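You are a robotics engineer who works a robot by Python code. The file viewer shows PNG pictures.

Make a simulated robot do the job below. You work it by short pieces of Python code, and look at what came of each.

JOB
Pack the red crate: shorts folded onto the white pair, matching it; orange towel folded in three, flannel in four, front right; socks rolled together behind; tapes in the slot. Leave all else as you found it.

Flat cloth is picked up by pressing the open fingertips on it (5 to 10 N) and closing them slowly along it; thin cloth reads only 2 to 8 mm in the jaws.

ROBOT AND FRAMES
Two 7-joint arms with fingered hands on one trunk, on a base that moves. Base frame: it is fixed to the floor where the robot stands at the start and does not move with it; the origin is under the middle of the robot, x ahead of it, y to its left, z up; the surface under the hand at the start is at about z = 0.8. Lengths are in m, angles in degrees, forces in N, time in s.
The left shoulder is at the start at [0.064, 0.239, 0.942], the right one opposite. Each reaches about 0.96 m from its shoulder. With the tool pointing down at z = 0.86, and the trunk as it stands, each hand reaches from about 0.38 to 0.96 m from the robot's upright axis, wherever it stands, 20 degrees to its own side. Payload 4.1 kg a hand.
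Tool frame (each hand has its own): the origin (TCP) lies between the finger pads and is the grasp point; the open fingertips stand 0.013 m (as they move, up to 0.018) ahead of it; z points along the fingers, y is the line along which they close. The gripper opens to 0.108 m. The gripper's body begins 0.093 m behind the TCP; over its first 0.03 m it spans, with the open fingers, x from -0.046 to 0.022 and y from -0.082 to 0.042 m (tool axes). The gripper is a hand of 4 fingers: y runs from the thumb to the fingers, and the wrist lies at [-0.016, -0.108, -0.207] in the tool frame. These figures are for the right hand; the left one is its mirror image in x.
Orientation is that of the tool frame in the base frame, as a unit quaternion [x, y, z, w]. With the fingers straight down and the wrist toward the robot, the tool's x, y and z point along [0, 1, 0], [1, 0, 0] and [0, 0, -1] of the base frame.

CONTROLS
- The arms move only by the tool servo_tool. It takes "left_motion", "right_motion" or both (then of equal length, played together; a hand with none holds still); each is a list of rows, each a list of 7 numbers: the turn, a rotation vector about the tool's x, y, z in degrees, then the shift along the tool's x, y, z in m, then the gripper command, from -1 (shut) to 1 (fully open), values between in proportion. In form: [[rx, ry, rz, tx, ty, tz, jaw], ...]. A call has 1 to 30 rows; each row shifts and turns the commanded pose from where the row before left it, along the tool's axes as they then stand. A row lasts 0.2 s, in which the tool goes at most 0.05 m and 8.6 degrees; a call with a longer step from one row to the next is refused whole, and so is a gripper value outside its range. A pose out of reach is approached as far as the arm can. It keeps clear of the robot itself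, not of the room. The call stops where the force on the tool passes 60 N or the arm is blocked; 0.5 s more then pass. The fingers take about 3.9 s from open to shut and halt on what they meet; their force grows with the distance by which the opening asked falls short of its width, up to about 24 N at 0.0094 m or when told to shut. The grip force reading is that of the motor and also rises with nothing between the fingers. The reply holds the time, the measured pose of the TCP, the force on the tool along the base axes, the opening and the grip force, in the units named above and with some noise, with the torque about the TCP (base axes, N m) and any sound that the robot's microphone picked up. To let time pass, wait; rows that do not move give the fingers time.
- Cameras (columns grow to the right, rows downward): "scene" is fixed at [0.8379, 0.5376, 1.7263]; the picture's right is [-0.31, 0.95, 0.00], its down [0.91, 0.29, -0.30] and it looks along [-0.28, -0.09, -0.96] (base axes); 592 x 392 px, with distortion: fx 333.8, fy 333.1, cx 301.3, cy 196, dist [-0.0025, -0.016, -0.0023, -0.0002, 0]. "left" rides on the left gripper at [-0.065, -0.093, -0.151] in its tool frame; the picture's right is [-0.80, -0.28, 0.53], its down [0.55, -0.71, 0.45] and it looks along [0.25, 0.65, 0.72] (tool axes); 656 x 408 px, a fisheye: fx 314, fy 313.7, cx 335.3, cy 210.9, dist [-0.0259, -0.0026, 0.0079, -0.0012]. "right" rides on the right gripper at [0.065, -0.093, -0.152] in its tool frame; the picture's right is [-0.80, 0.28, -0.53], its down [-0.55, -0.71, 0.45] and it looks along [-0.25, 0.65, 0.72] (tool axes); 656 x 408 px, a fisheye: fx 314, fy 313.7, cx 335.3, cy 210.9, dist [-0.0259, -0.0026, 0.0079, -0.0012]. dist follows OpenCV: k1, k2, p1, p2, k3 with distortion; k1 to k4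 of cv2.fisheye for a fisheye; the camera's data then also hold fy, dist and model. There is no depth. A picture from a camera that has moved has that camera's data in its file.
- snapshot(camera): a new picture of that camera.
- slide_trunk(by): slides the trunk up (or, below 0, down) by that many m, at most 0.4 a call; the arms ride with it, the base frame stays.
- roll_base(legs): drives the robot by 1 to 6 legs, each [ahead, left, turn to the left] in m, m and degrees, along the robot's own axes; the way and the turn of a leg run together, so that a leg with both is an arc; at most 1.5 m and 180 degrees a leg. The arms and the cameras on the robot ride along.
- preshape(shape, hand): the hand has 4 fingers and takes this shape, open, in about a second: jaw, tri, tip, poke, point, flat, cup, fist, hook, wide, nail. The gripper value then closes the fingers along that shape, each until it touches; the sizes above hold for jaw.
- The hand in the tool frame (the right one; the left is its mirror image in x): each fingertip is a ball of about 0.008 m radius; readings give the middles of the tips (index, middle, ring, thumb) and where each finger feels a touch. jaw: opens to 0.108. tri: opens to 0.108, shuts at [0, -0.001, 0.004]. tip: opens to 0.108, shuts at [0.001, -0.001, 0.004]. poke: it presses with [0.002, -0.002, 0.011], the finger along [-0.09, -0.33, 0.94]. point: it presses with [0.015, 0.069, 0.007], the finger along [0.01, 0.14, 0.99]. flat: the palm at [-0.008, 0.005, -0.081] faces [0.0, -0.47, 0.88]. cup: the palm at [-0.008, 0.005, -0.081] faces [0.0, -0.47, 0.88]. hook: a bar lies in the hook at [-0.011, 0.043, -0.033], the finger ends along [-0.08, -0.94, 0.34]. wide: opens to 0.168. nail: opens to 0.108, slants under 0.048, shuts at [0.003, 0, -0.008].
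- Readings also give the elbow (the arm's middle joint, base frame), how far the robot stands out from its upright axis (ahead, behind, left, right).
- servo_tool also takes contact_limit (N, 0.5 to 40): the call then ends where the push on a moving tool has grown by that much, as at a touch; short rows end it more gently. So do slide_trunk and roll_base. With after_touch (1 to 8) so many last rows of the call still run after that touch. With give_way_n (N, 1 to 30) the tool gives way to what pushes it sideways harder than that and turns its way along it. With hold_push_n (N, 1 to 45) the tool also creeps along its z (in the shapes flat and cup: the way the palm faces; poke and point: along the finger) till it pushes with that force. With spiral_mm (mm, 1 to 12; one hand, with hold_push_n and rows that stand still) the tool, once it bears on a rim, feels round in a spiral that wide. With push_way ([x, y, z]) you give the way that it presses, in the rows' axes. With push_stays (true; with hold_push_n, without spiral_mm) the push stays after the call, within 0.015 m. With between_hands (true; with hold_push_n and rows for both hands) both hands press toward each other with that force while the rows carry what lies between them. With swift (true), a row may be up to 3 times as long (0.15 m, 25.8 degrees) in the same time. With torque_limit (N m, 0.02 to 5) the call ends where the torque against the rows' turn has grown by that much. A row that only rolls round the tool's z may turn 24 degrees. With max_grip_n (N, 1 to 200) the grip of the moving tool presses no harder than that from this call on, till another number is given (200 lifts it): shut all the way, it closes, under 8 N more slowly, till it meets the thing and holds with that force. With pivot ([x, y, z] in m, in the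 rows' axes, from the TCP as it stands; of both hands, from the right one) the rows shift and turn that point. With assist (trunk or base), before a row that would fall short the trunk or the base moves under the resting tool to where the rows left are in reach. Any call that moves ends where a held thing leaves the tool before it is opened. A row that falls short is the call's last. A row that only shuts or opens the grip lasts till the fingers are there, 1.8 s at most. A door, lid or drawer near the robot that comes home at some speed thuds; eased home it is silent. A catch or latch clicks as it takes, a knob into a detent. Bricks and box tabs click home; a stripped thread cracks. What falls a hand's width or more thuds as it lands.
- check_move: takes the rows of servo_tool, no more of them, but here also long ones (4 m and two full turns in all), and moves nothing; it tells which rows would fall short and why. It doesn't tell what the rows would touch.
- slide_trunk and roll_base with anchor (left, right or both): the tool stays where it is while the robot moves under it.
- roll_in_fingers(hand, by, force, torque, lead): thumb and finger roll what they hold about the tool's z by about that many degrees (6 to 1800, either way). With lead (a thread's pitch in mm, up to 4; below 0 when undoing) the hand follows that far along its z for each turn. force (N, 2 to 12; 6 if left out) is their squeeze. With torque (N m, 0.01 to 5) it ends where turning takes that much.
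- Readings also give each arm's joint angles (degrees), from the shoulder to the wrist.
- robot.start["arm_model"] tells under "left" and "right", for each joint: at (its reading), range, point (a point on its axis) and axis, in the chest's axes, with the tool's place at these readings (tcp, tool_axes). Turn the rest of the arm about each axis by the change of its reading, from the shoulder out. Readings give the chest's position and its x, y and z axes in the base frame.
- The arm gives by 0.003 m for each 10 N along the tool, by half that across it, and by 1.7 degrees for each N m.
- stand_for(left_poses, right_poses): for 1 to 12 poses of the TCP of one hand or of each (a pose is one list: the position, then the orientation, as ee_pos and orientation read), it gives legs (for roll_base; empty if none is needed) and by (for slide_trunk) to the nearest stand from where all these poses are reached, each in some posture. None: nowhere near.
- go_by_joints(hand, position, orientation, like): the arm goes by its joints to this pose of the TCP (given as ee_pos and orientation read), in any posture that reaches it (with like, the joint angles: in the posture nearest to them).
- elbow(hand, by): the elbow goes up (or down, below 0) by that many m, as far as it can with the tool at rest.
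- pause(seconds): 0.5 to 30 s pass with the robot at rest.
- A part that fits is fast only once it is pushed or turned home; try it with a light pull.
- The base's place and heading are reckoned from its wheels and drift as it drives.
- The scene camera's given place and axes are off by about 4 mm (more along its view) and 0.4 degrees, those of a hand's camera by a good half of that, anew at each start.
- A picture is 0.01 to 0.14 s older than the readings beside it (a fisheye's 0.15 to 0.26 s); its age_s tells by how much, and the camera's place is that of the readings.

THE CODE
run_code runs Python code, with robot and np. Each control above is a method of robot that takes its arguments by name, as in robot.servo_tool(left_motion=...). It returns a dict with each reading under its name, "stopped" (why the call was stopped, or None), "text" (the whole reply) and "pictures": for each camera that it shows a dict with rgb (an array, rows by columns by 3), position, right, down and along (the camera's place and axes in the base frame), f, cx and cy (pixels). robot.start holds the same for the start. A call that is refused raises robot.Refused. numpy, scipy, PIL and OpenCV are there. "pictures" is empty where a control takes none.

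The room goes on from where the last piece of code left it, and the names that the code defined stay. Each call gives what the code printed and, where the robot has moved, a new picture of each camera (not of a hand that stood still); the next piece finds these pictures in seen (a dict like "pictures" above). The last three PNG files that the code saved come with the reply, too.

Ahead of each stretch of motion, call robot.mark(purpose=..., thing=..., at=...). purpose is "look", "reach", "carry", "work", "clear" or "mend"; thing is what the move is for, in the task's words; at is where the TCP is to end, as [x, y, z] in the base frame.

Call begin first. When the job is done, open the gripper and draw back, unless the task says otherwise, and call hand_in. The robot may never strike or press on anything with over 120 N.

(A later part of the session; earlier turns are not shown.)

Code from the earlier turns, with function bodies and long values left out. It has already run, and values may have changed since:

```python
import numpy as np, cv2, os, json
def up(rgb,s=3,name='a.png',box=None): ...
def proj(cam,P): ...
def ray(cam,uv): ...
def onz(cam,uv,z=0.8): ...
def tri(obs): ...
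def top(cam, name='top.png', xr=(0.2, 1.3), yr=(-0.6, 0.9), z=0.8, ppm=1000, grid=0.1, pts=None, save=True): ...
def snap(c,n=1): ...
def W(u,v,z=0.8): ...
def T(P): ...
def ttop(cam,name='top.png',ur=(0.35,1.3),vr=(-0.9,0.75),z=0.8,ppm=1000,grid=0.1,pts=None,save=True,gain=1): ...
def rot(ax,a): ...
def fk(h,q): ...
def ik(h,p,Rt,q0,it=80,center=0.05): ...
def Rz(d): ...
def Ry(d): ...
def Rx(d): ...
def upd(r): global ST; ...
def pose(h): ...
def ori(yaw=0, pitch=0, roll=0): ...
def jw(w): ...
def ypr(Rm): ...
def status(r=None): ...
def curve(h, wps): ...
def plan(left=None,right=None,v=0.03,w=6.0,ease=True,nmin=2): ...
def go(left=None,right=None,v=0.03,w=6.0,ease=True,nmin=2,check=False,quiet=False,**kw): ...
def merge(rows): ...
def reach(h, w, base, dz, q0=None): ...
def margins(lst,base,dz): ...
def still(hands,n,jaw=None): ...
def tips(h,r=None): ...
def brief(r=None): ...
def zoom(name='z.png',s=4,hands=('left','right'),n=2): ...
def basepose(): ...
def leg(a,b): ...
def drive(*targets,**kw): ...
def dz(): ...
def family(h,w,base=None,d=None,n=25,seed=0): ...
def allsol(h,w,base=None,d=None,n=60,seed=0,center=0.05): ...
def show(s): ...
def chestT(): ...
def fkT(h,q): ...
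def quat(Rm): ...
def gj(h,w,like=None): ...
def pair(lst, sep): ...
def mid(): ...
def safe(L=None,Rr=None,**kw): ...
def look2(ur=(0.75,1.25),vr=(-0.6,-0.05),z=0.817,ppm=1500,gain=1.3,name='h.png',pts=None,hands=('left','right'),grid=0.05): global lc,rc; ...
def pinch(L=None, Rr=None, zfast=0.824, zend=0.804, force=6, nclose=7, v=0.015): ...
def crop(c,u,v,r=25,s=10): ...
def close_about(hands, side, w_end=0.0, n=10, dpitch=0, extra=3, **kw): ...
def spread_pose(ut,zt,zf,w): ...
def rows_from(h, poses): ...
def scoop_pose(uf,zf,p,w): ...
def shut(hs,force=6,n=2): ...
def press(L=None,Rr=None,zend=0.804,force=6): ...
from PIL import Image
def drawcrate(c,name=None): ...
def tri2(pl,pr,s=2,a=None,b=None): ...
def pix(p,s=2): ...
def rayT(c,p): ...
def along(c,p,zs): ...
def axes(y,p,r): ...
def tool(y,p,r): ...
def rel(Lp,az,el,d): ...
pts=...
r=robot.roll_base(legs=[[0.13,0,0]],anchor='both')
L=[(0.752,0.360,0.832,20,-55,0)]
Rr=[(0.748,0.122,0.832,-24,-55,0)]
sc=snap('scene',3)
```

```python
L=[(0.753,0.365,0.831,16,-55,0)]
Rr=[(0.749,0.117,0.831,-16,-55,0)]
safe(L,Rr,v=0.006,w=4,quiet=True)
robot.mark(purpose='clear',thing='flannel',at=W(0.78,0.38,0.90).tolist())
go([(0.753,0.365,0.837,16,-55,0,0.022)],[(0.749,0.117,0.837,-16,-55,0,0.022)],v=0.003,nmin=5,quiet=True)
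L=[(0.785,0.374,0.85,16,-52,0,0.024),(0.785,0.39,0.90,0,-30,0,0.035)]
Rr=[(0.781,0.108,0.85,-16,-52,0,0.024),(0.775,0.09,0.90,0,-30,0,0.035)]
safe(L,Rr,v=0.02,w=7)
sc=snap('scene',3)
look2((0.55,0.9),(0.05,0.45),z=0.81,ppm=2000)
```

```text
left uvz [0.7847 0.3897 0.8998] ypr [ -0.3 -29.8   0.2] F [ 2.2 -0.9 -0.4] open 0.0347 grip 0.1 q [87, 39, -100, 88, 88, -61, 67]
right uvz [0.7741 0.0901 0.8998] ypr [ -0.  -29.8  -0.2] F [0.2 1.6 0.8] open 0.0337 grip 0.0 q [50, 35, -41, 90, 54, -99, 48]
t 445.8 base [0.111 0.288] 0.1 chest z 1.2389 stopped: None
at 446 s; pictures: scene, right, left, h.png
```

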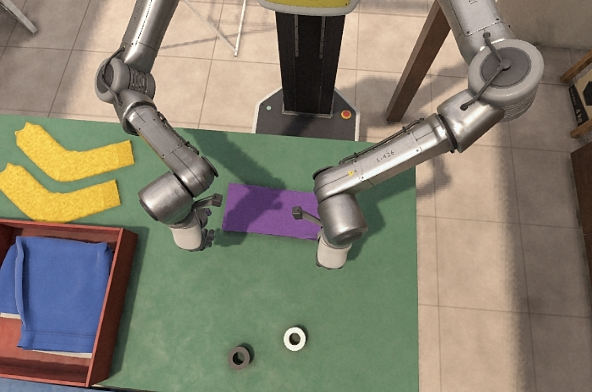

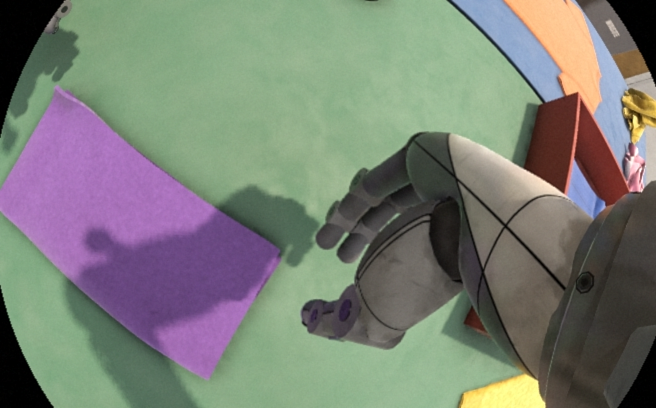

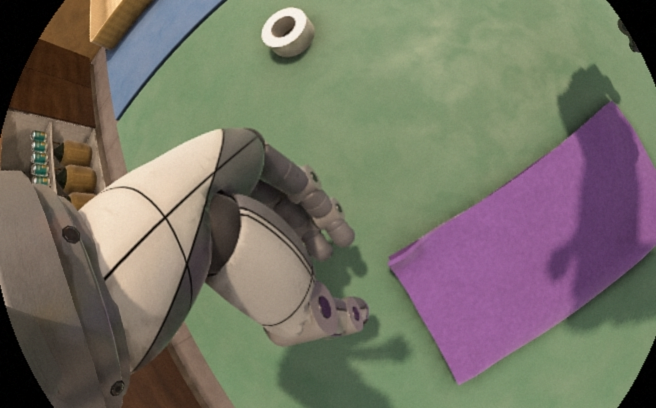

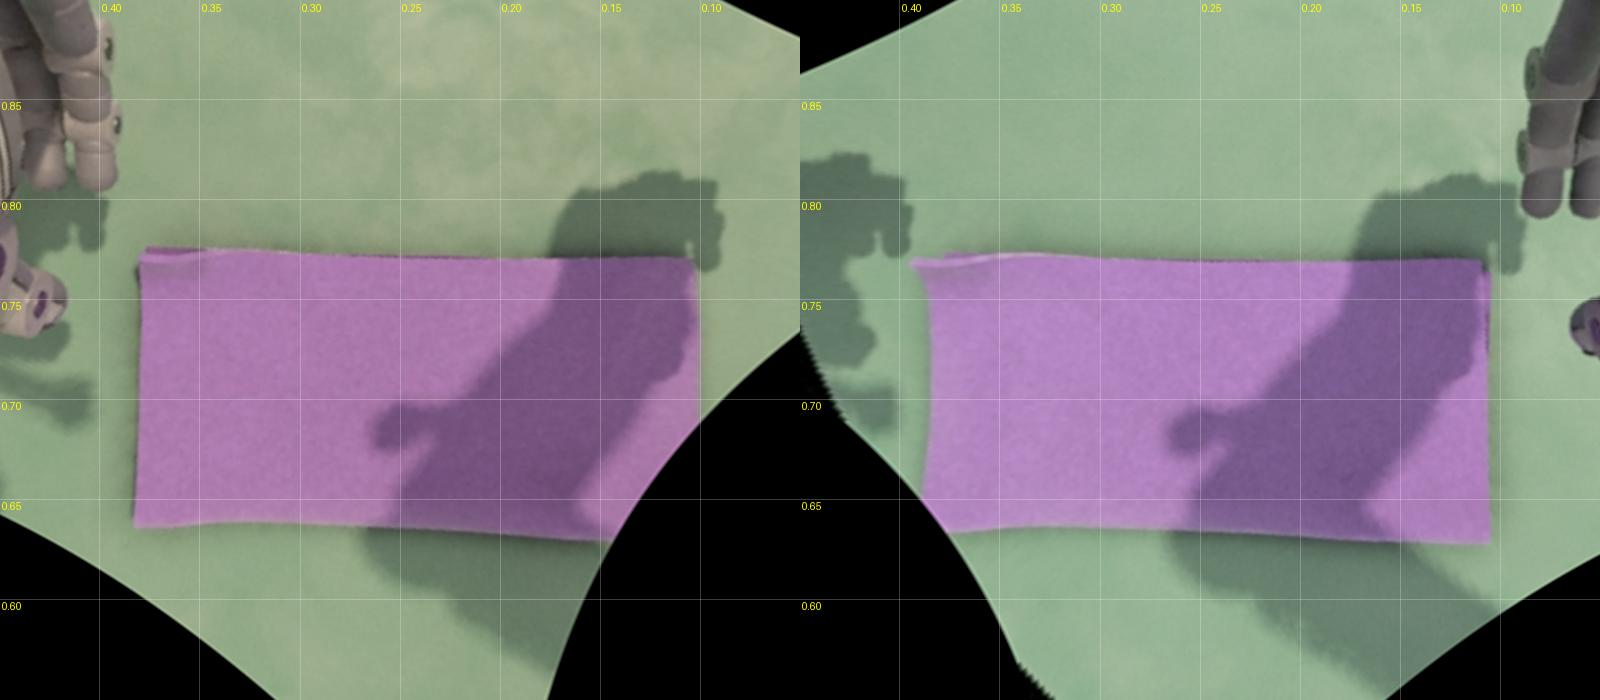

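```python
B=(0.111,0.288,0)
pts=[('right',(0.70,0.361,0.81,88.5,-1,0)),('right',(0.698,0.24,0.915,88.5,16,0)),('right',(0.694,0.135,0.838,88.5,42,0)),('right',(0.694,0.13,0.82,88.5,3,0)),('left',(0.68,0.58,0.98,-15,-5,0))]
print(margins(pts,B,0.3))
L=[(0.76,0.47,0.95,-5,-18,0,0.035),(0.70,0.58,0.98,-15,-5,0,0.035),(0.70,0.58,0.98,-15,-5,0,0.035)]
Rr=[(0.75,0.17,0.91,30,-20,0,0.04),(0.71,0.32,0.88,75,-4,0,0.04),(0.70,0.361,0.828,88.5,-1,0,0.04)]
print(go(L,Rr,check=True)['text'].split('left fingertips')[0])
```

```text
[47, 39, 36, 44, 14]
every row is in reach
at 446 s; pictures: scene
```

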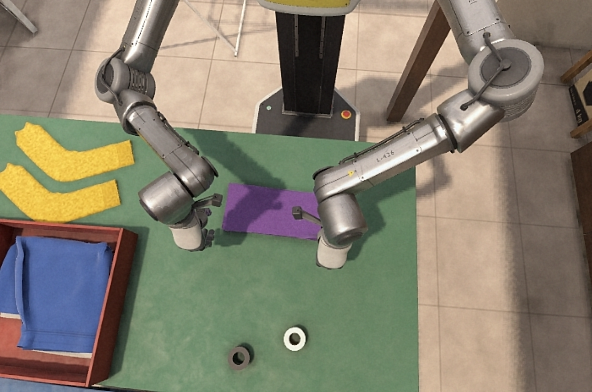

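```python
robot.mark(purpose='reach',thing='flannel',at=W(0.70,0.361,0.812).tolist())
L=[(0.76,0.47,0.95,-5,-18,0,0.035),(0.73,0.56,0.98,-15,-8,0,0.035),(0.72,0.57,0.98,-15,-5,0,0.035)]
go(L,Rr,v=0.035,w=8,quiet=True)
press(None,(0.70,0.361,88.5,-1,0),0.806,7)
shut(['right'],7,2)
robot.mark(purpose='work',thing='flannel',at=W(0.694,0.135,0.838).tolist())
go(None,[(0.70,0.345,0.858,88.5,0,0)],v=0.02)
lc=snap('left',2); rc=snap('right',2)
up(np.vstack([lc['rgb'],rc['rgb']]),2,'h.png')
```

```text
right tips [[0.6926, 0.388, 0.8122], [0.7104, 0.3877, 0.8123], [0.7282, 0.3882, 0.8158], [0.701, 0.3331, 0.8141]]
   left_mean force: [2.09, -0.3, 0.43]
   right_mean force: [-1.44, -1.38, 5.59]
left uvz [0.7182 0.5716 0.9799] ypr [-14.7  -4.9   0. ] F [ 2.  -0.8  0.4] open 0.0347 grip 0.0 q [84, 79, -103, 124, 51, -44, 68]
right uvz [0.7003 0.3609 0.8179] ypr [88.5 -0.8 -0.1] F [ 0.1 -1.6  7.8] open 0.0 grip 24.0 q [49, 20, -56, 91, 66, -64, -24]
t 455.4 base [0.111 0.288] 0.1 chest z 1.2397 stopped: None
   left_mean force: [2.12, -0.29, 0.38]
   right_mean force: [0.07, -1.66, 6.95]
left uvz [0.7184 0.5717 0.9797] ypr [-14.7  -5.   -0.1] F [ 2.4 -1.2  0.1] open 0.0347 grip 0.0 q [84, 79, -103, 124, 51, -44, 69]
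right uvz [0.7001 0.3451 0.8551] ypr [88.3 -0.3  0.1] F [ 0.  -0.8  0.7] open 0.0 grip 24.1 q [50, 24, -54, 96, 68, -67, -22]
t 457.0 base [0.111 0.288] 0.1 chest z 1.2396 stopped: None
at 457 s; pictures: scene, right, left, h.png
```

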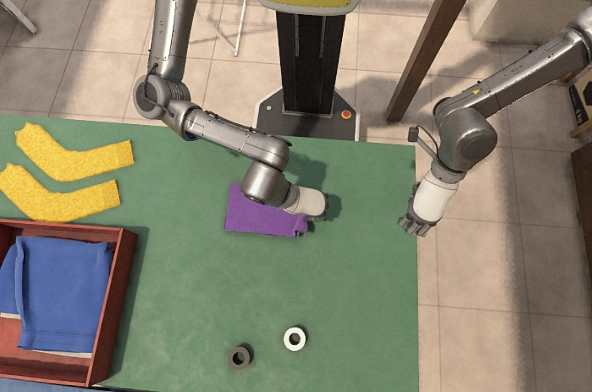

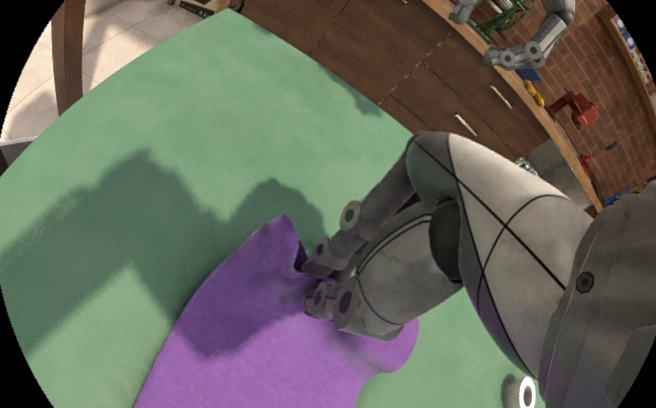

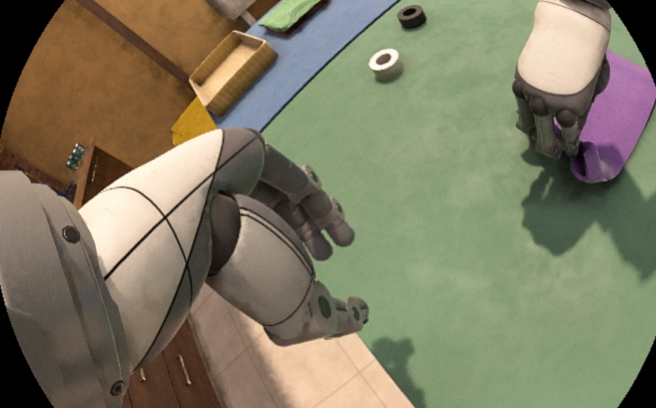

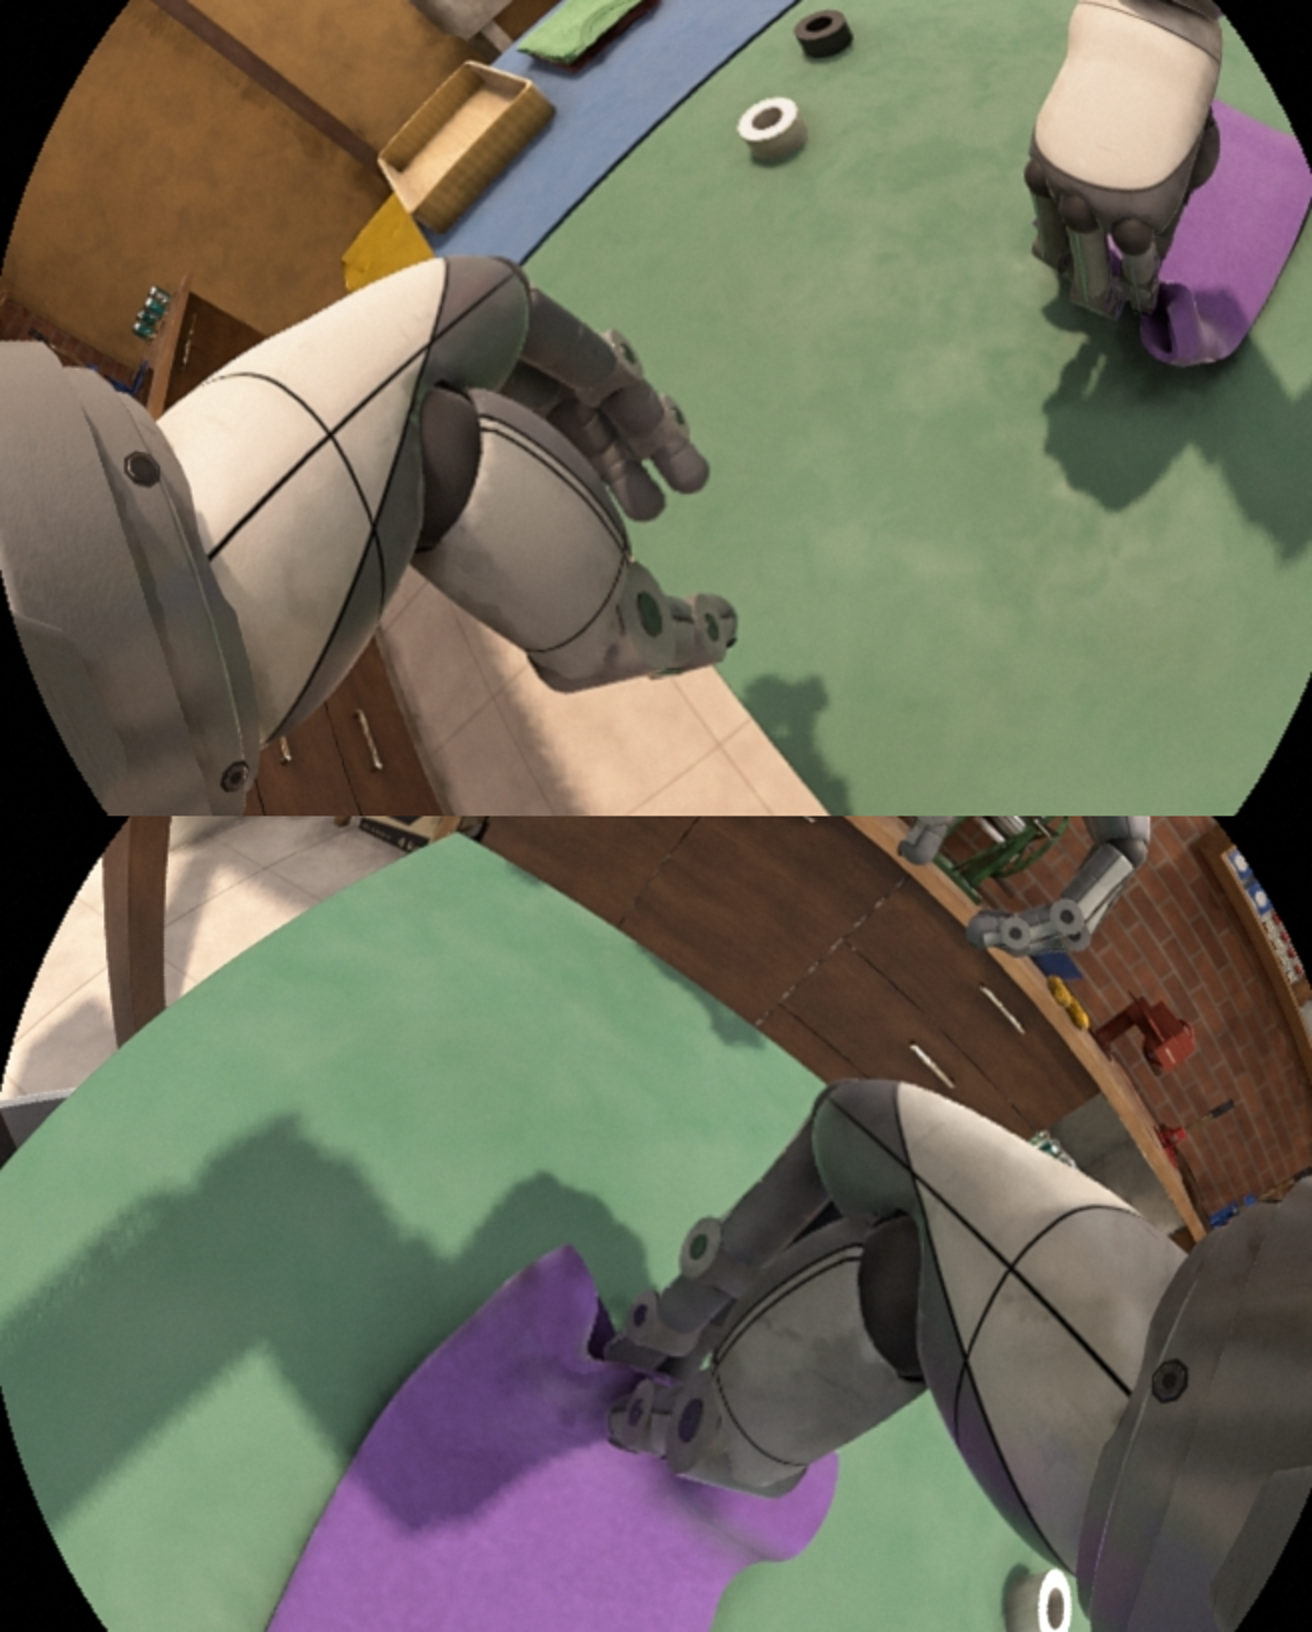

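```python
sc=snap('scene',3)
a=np.array(Image.fromarray(lc['rgb']).crop((500,90,640,210)).resize((980,840),Image.BICUBIC)).astype(float)
b=np.array(Image.fromarray(sc['rgb']).crop((210,150,350,270)).resize((980,840),Image.BICUBIC)).astype(float)
Image.fromarray((255*(np.hstack([a,b])/255)**0.6).astype(np.uint8)).save('h.png')
```

```text
at 457 s; pictures: h.png
```

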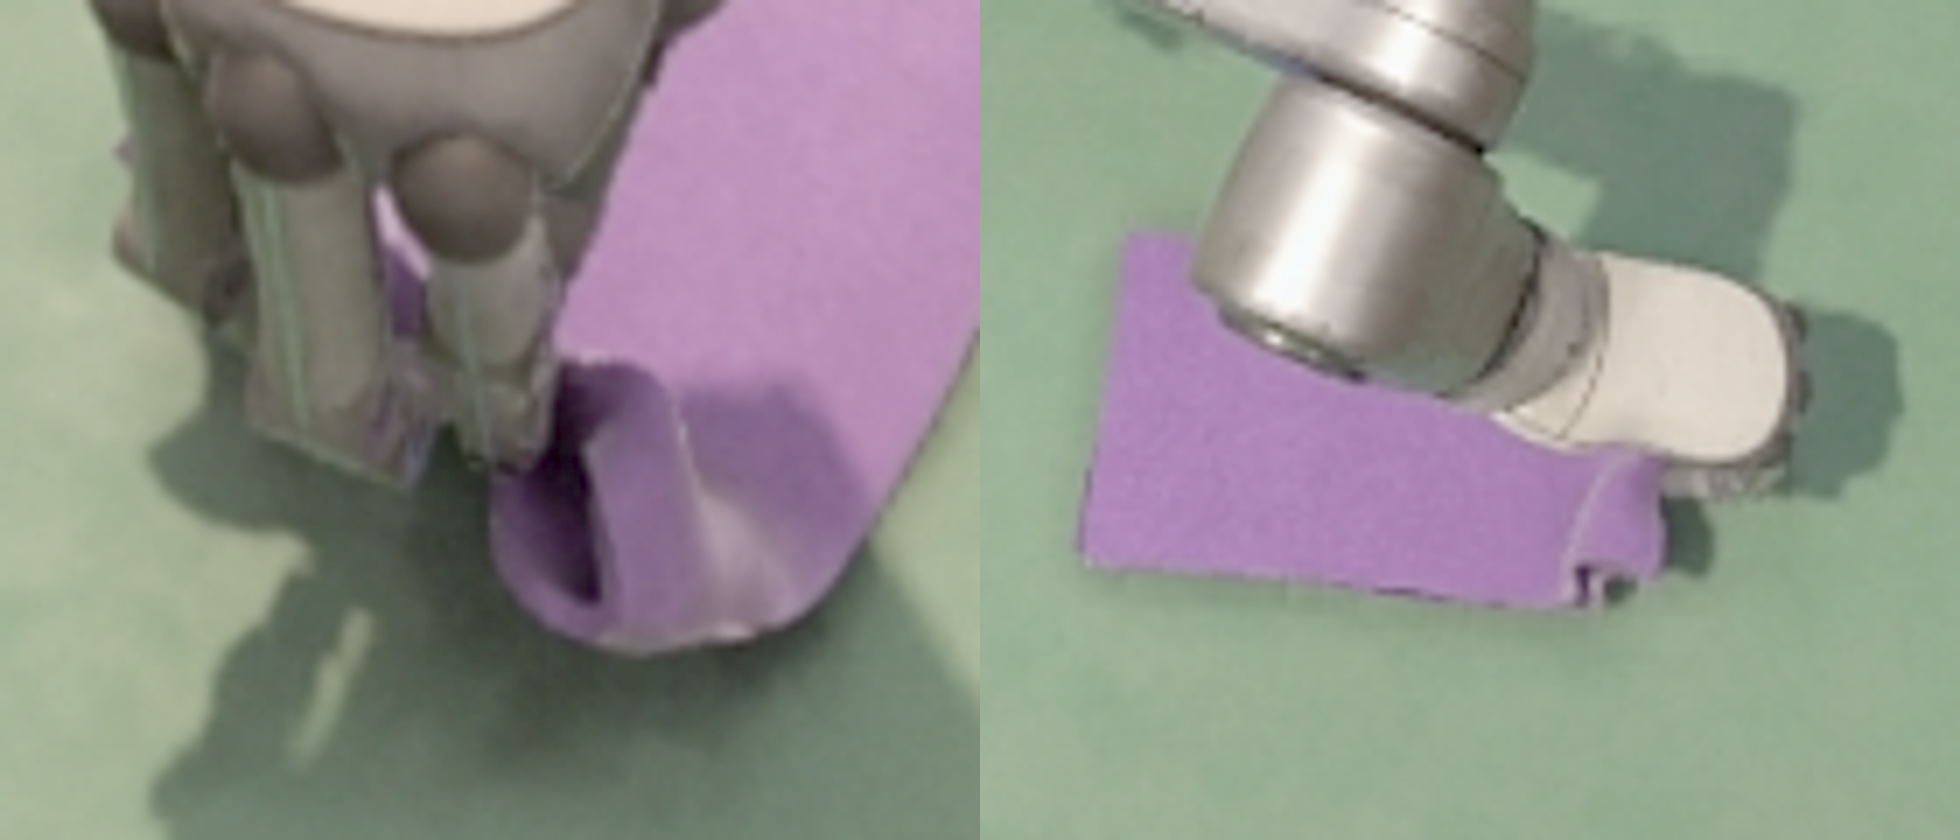

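```python
Rr=[(0.699,0.30,0.895,88.5,14,0),(0.697,0.245,0.908,88.5,30,0),(0.696,0.195,0.892,88.5,44,0),(0.695,0.16,0.865,88.5,52,0)]
safe([(0.72,0.50,0.98,-15,-5,0),(0.72,0.42,0.98,-15,-5,0),(0.72,0.40,0.98,-15,-5,0),(0.72,0.40,0.98,-15,-5,0)][:0] or None,Rr,v=0.02)
sc=snap('scene',3); rc=snap('right',2); lc=snap('left',2)
ttop(sc,'s.png',ur=(0.55,0.87),vr=(0.03,0.42),z=0.812,ppm=2400,grid=0.05)
up(np.vstack([lc['rgb'],rc['rgb']]),2,'h.png')
```

```text
left uvz [0.7184 0.5711 0.9798] ypr [-14.7  -4.9   0. ] F [ 2.1 -0.9 -0.3] open 0.0347 grip 0.1 q [84, 79, -103, 124, 51, -43, 68]
right uvz [0.6956 0.1598 0.8635] ypr [88.2 52.3  0.6] F [ 0.9 -1.2  0.6] open 0.0 grip 24.3 q [24, 32, -14, 81, 123, -75, -82]
t 460.1 base [0.111 0.288] 0.1 chest z 1.2397 stopped: None
at 460 s; pictures: scene, right, s.png, h.png
```

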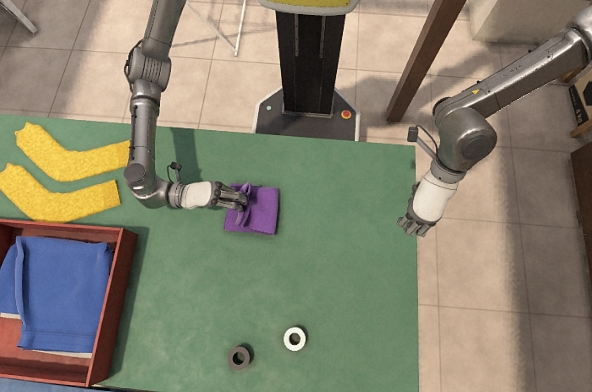

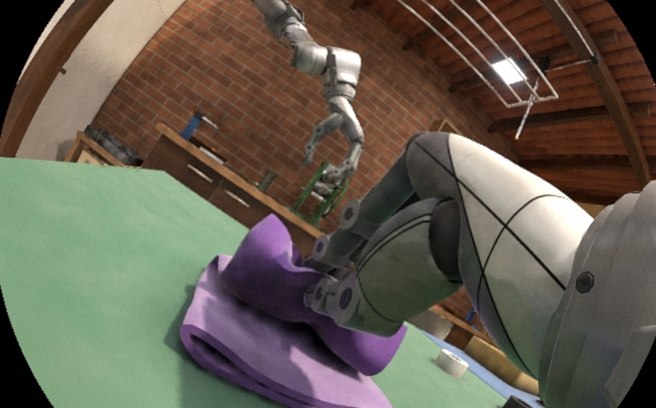

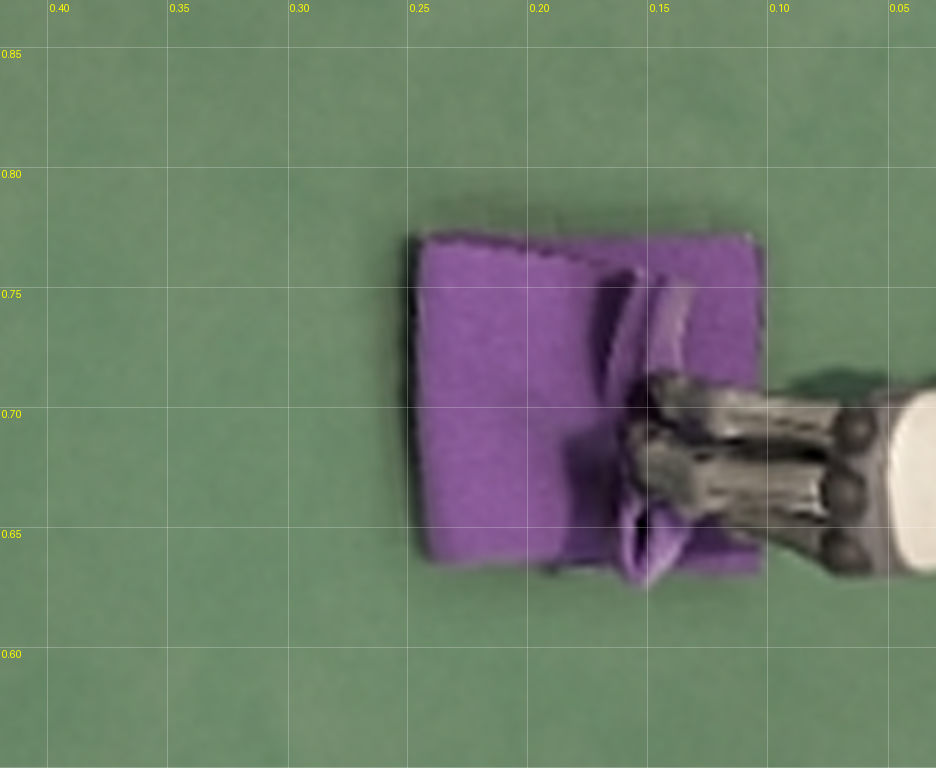

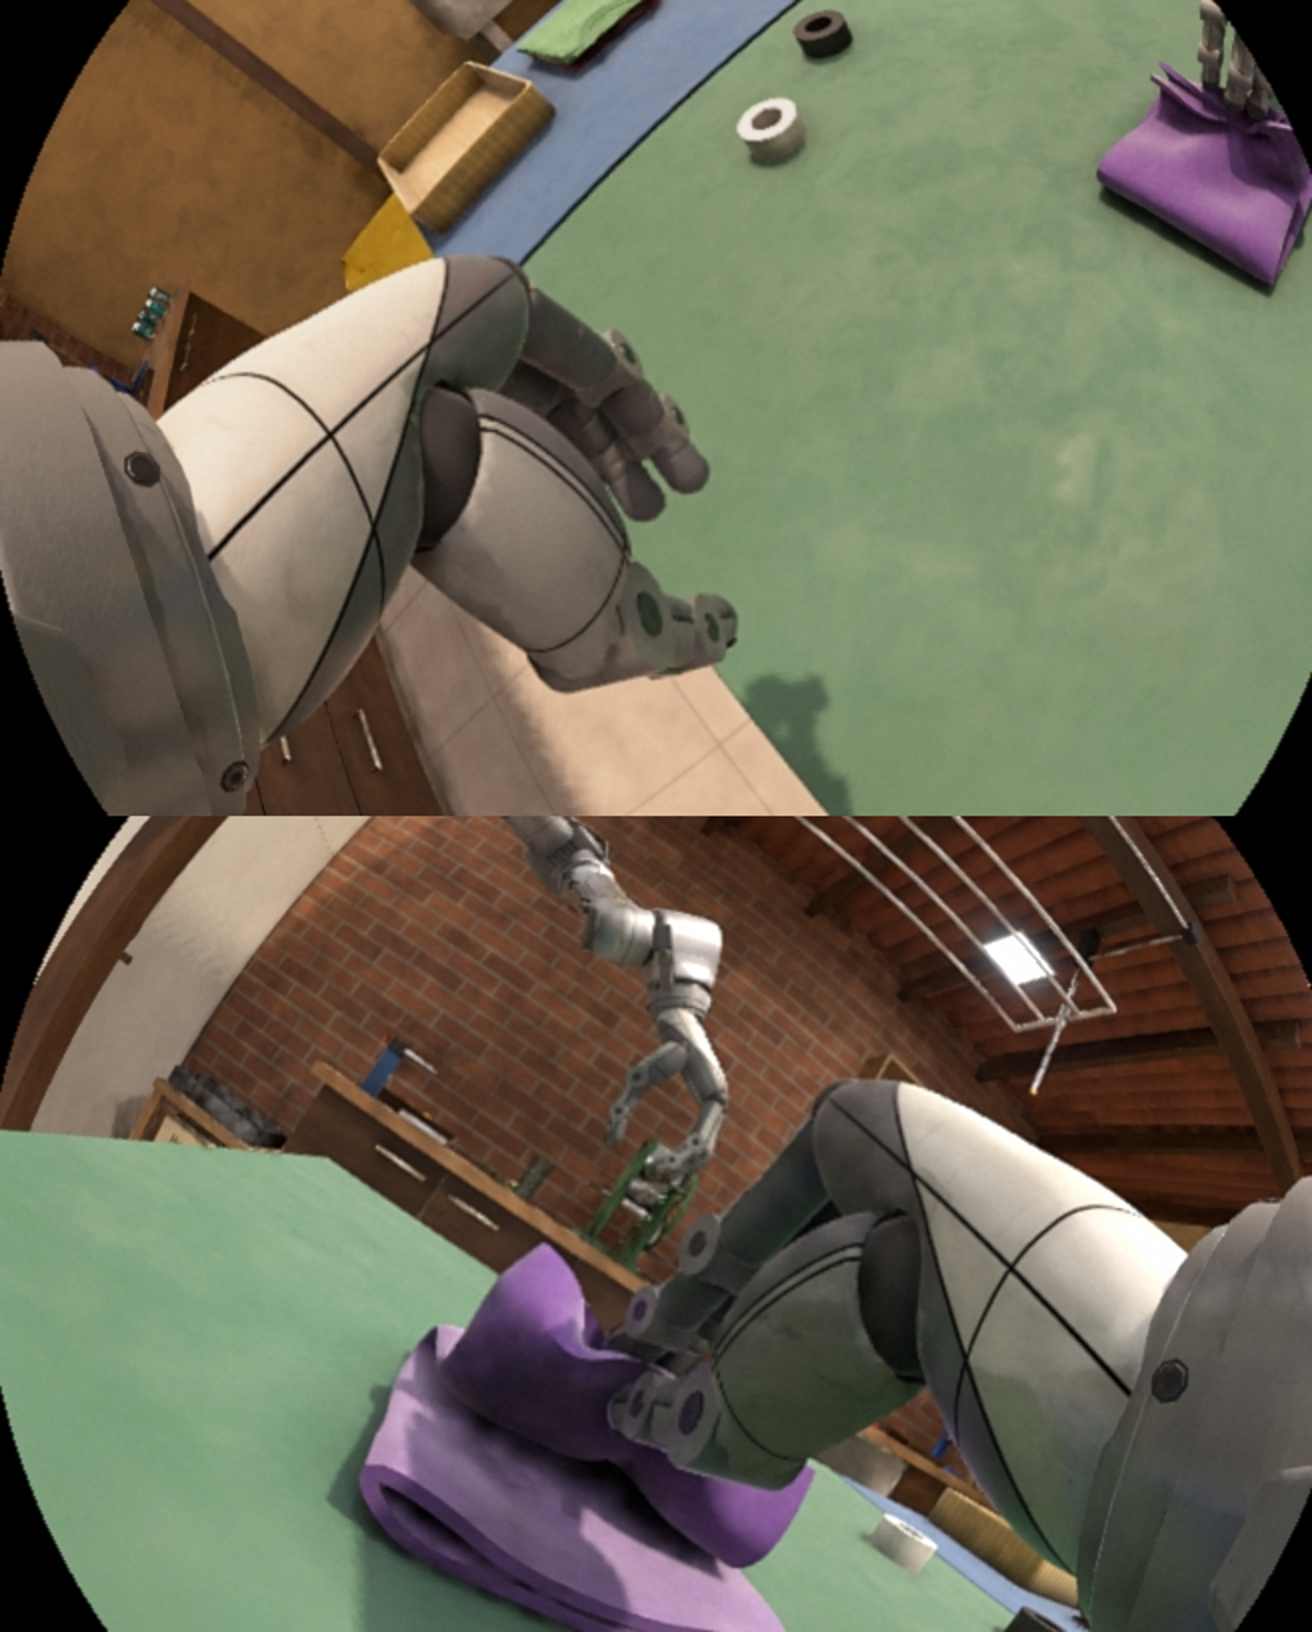

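```python
safe(None,[(0.697,0.133,0.843,88.5,44,0)],v=0.012)
sc=snap('scene',3); rc=snap('right',2)
ttop(sc,'s.png',ur=(0.55,0.87),vr=(0.0,0.36),z=0.815,ppm=2400,grid=0.02)
up(rc['rgb'],2,'h.png')
```

```text
left uvz [0.7184 0.5711 0.9798] ypr [-14.7  -4.9   0. ] F [ 2.1 -0.9 -0.2] open 0.0347 grip 0.0 q [84, 79, -103, 124, 51, -43, 68]
right uvz [0.6974 0.1328 0.8431] ypr [88.8 44.  -0.3] F [ 1.  -2.2  2.8] open 0.0 grip 23.6 q [24, 35, -16, 82, 118, -74, -80]
t 461.6 base [0.111 0.288] 0.1 chest z 1.2397 stopped: None
at 462 s; pictures: scene, right, s.png, h.png
```

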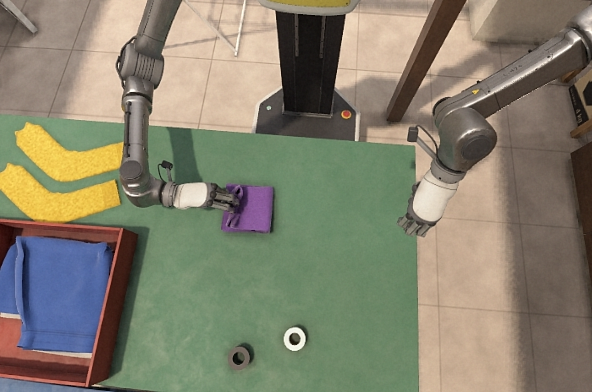

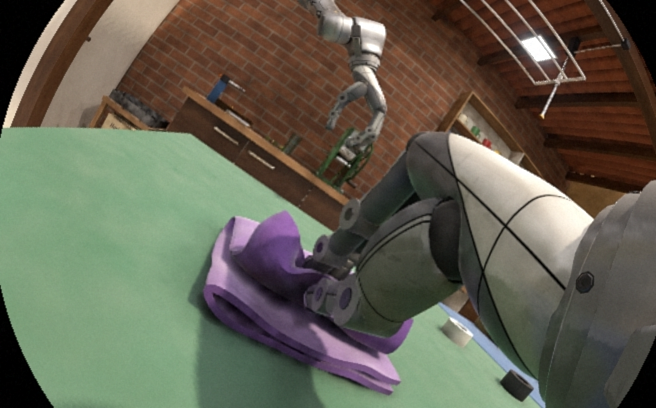

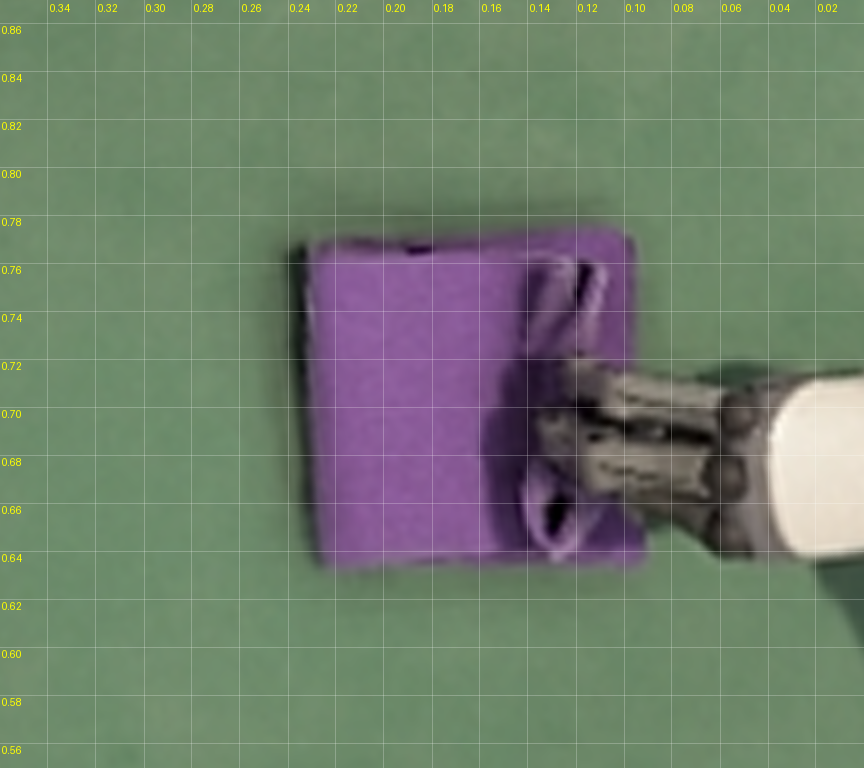

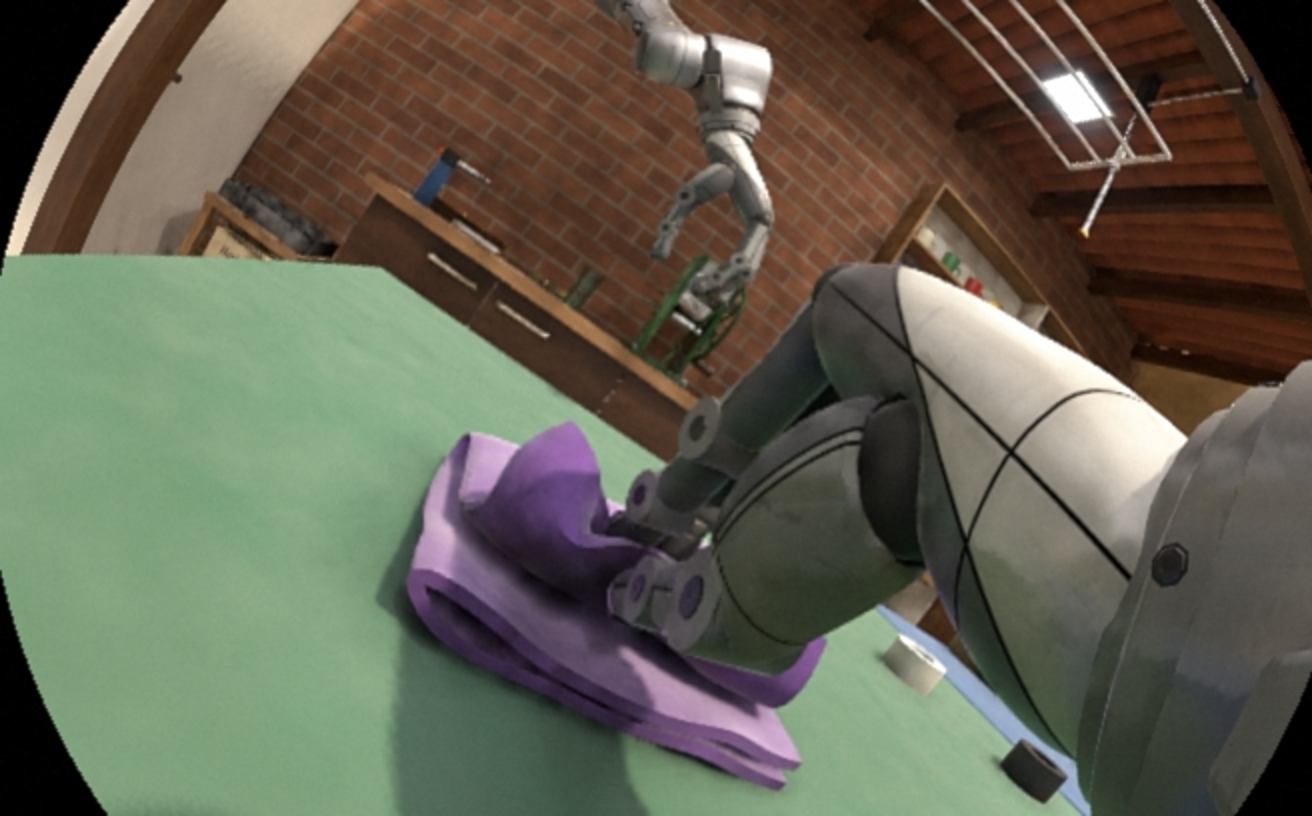

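```python
robot.mark(purpose='clear',thing='flannel',at=W(0.697,0.075,0.88).tolist())
go(None,[(0.697,0.133,0.848,88.5,44,0,0.026)],v=0.003,nmin=5,quiet=True)
r=safe(None,[(0.697,0.10,0.852,88.5,42,0,0.028),(0.697,0.075,0.862,88.5,34,0,0.035),(0.697,0.075,0.90,88.5,10,0,0.05)],v=0.015,w=7)
sc=snap('scene',3); rc=snap('right',2)
ttop(sc,'s.png',ur=(0.55,0.87),vr=(0.0,0.36),z=0.82,ppm=2400,grid=0.02)
up(rc['rgb'],2,'h.png')
```

```text
left uvz [0.7184 0.5709 0.9799] ypr [-14.7  -4.9   0. ] F [3.5 0.4 0.3] open 0.0347 grip 0.1 q [84, 79, -103, 124, 51, -43, 69]
right uvz [0.697  0.0757 0.9001] ypr [88.3 10.   0. ] F [-0.6  0.   2.2] open 0.0486 grip 0.0 q [34, 51, -29, 104, 98, -72, -50]
t 466.5 base [0.111 0.288] 0.1 chest z 1.2403 stopped: None
at 466 s; pictures: scene, right, s.png, h.png
```

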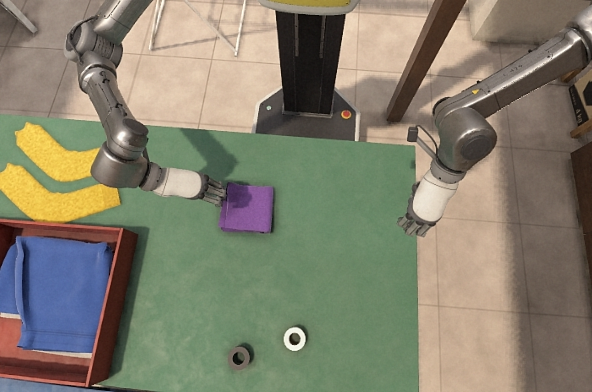

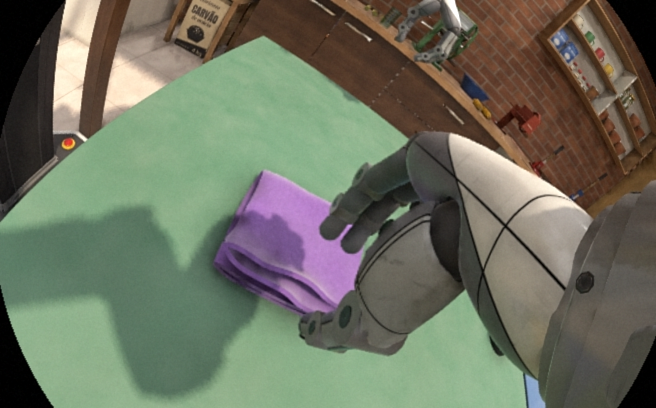

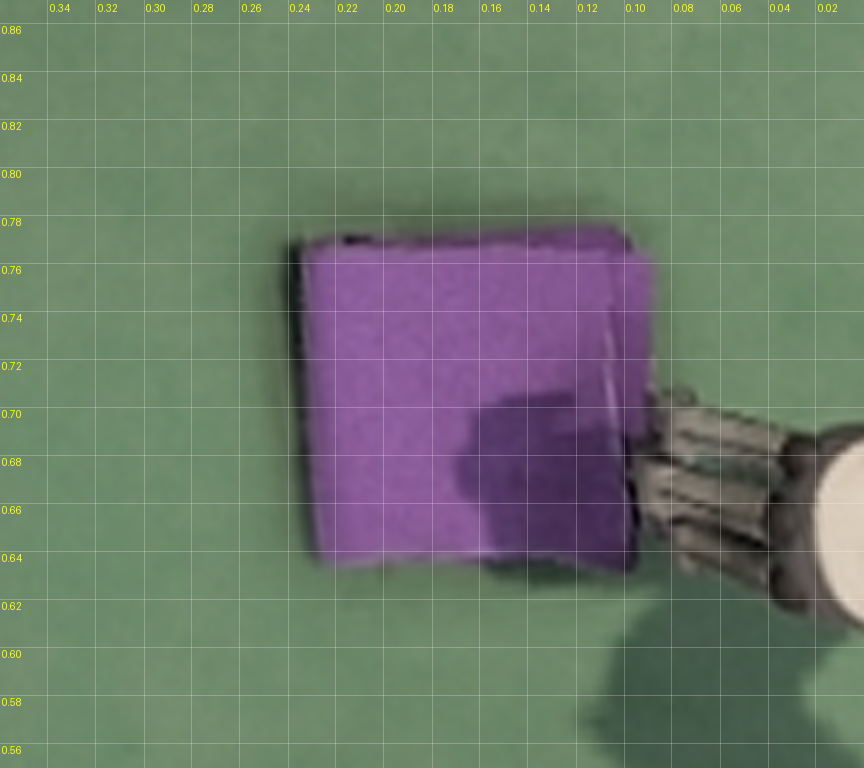

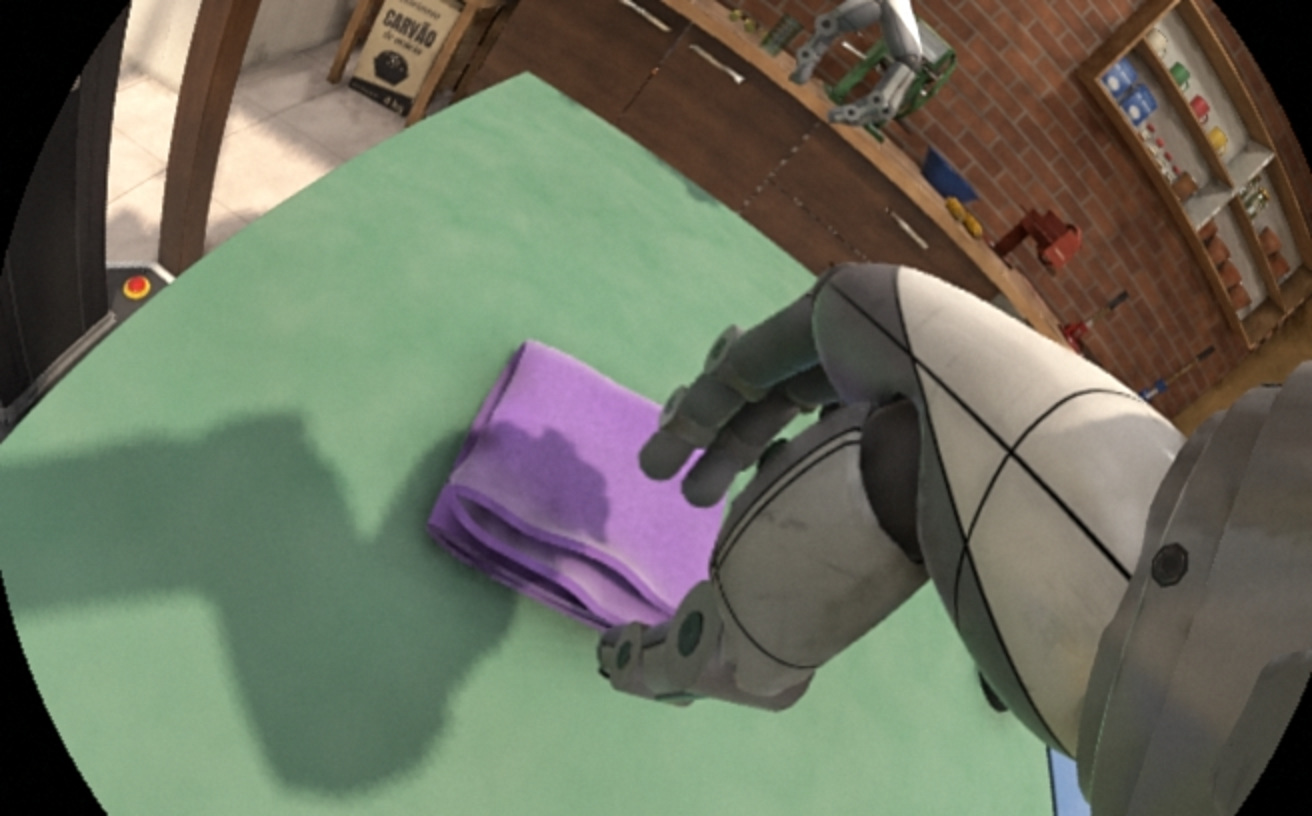

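```python
look2((0.58,0.82),(0.04,0.28),z=0.803,ppm=3500,hands=('right',),grid=0.02)
```

```text
at 466 s; pictures: h.png
```

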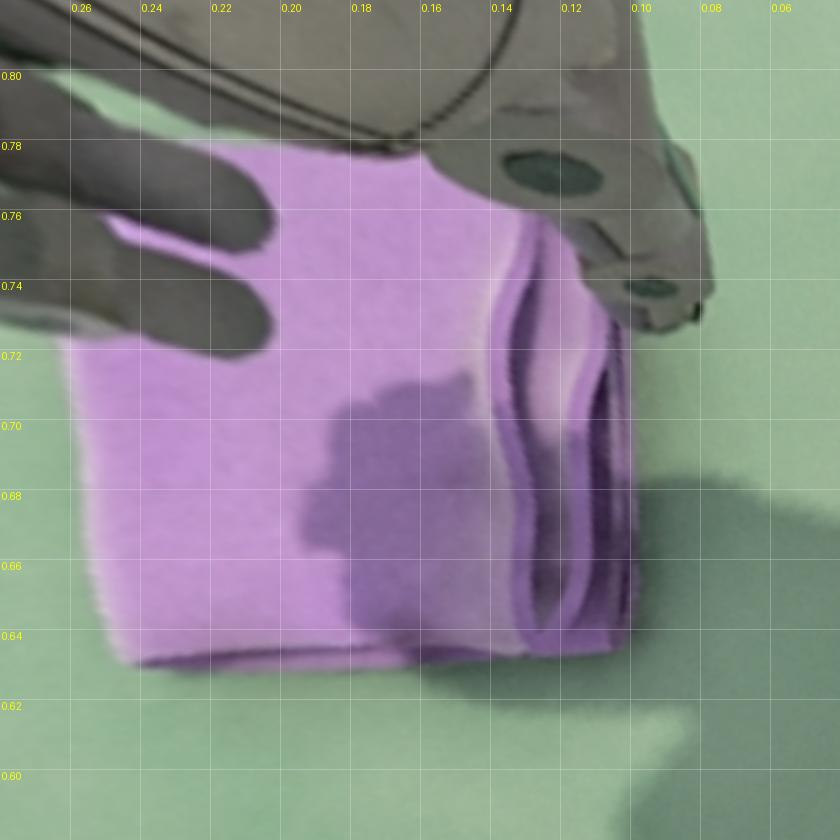

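```python
robot.mark(purpose='reach',thing='flannel',at=W(0.70,0.12,0.815).tolist())
go(None,[(0.70,0.113,0.868,92,8,0,0.058),(0.70,0.120,0.828,92,8,0,0.058)],v=0.02,quiet=True)
press(None,(0.70,0.120,92,8,0),0.805,7)
shut(['right'],7,2)
robot.mark(purpose='carry',thing='flannel',at=W(0.91,-0.655,0.85).tolist())
go(None,[(0.70,0.112,0.862,92,20,0)],v=0.02)
sc=snap('scene',3); rc=snap('right',2)
ttop(sc,'s.png',ur=(0.55,0.87),vr=(0.0,0.36),z=0.82,ppm=2400,grid=0.02)
up(rc['rgb'],4,'h.png',(150,170,450,400))
```

```text
right tips [[0.6893, 0.1562, 0.8202], [0.7085, 0.1584, 0.8213], [0.726, 0.1579, 0.8246], [0.7045, 0.0846, 0.8102]]
   left_mean force: [2.17, 0.02, -0.29]
   right_mean force: [0.18, -2.52, 5.7]
left uvz [0.7182 0.5712 0.98  ] ypr [-14.7  -4.9   0. ] F [ 2.  -0.6 -0.3] open 0.0347 grip 0.1 q [84, 79, -103, 124, 51, -43, 68]
right uvz [0.7    0.1201 0.8234] ypr [92.   8.2 -0.2] F [-0.9 -1.   9.2] open 0.0 grip 23.6 q [34, 43, -36, 97, 91, -70, -55]
t 474.7 base [0.111 0.288] 0.1 chest z 1.2403 stopped: None
   left_mean force: [2.19, -0.02, -0.3]
   right_mean force: [-0.6, -0.98, 9.41]
left uvz [0.7185 0.571  0.9799] ypr [-14.7  -4.9   0. ] F [ 1.  -0.2  0.3] open 0.0347 grip 0.0 q [84, 79, -103, 124, 51, -43, 69]
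right uvz [0.6996 0.1118 0.8595] ypr [91.9 19.9  0.1] F [ 0.7 -0.3  0.3] open 0.0 grip 23.3 q [32, 44, -28, 95, 103, -71, -62]
t 476.2 base [0.111 0.288] 0.1 chest z 1.2403 stopped: None
at 477 s; pictures: scene, right, s.png, h.png
```

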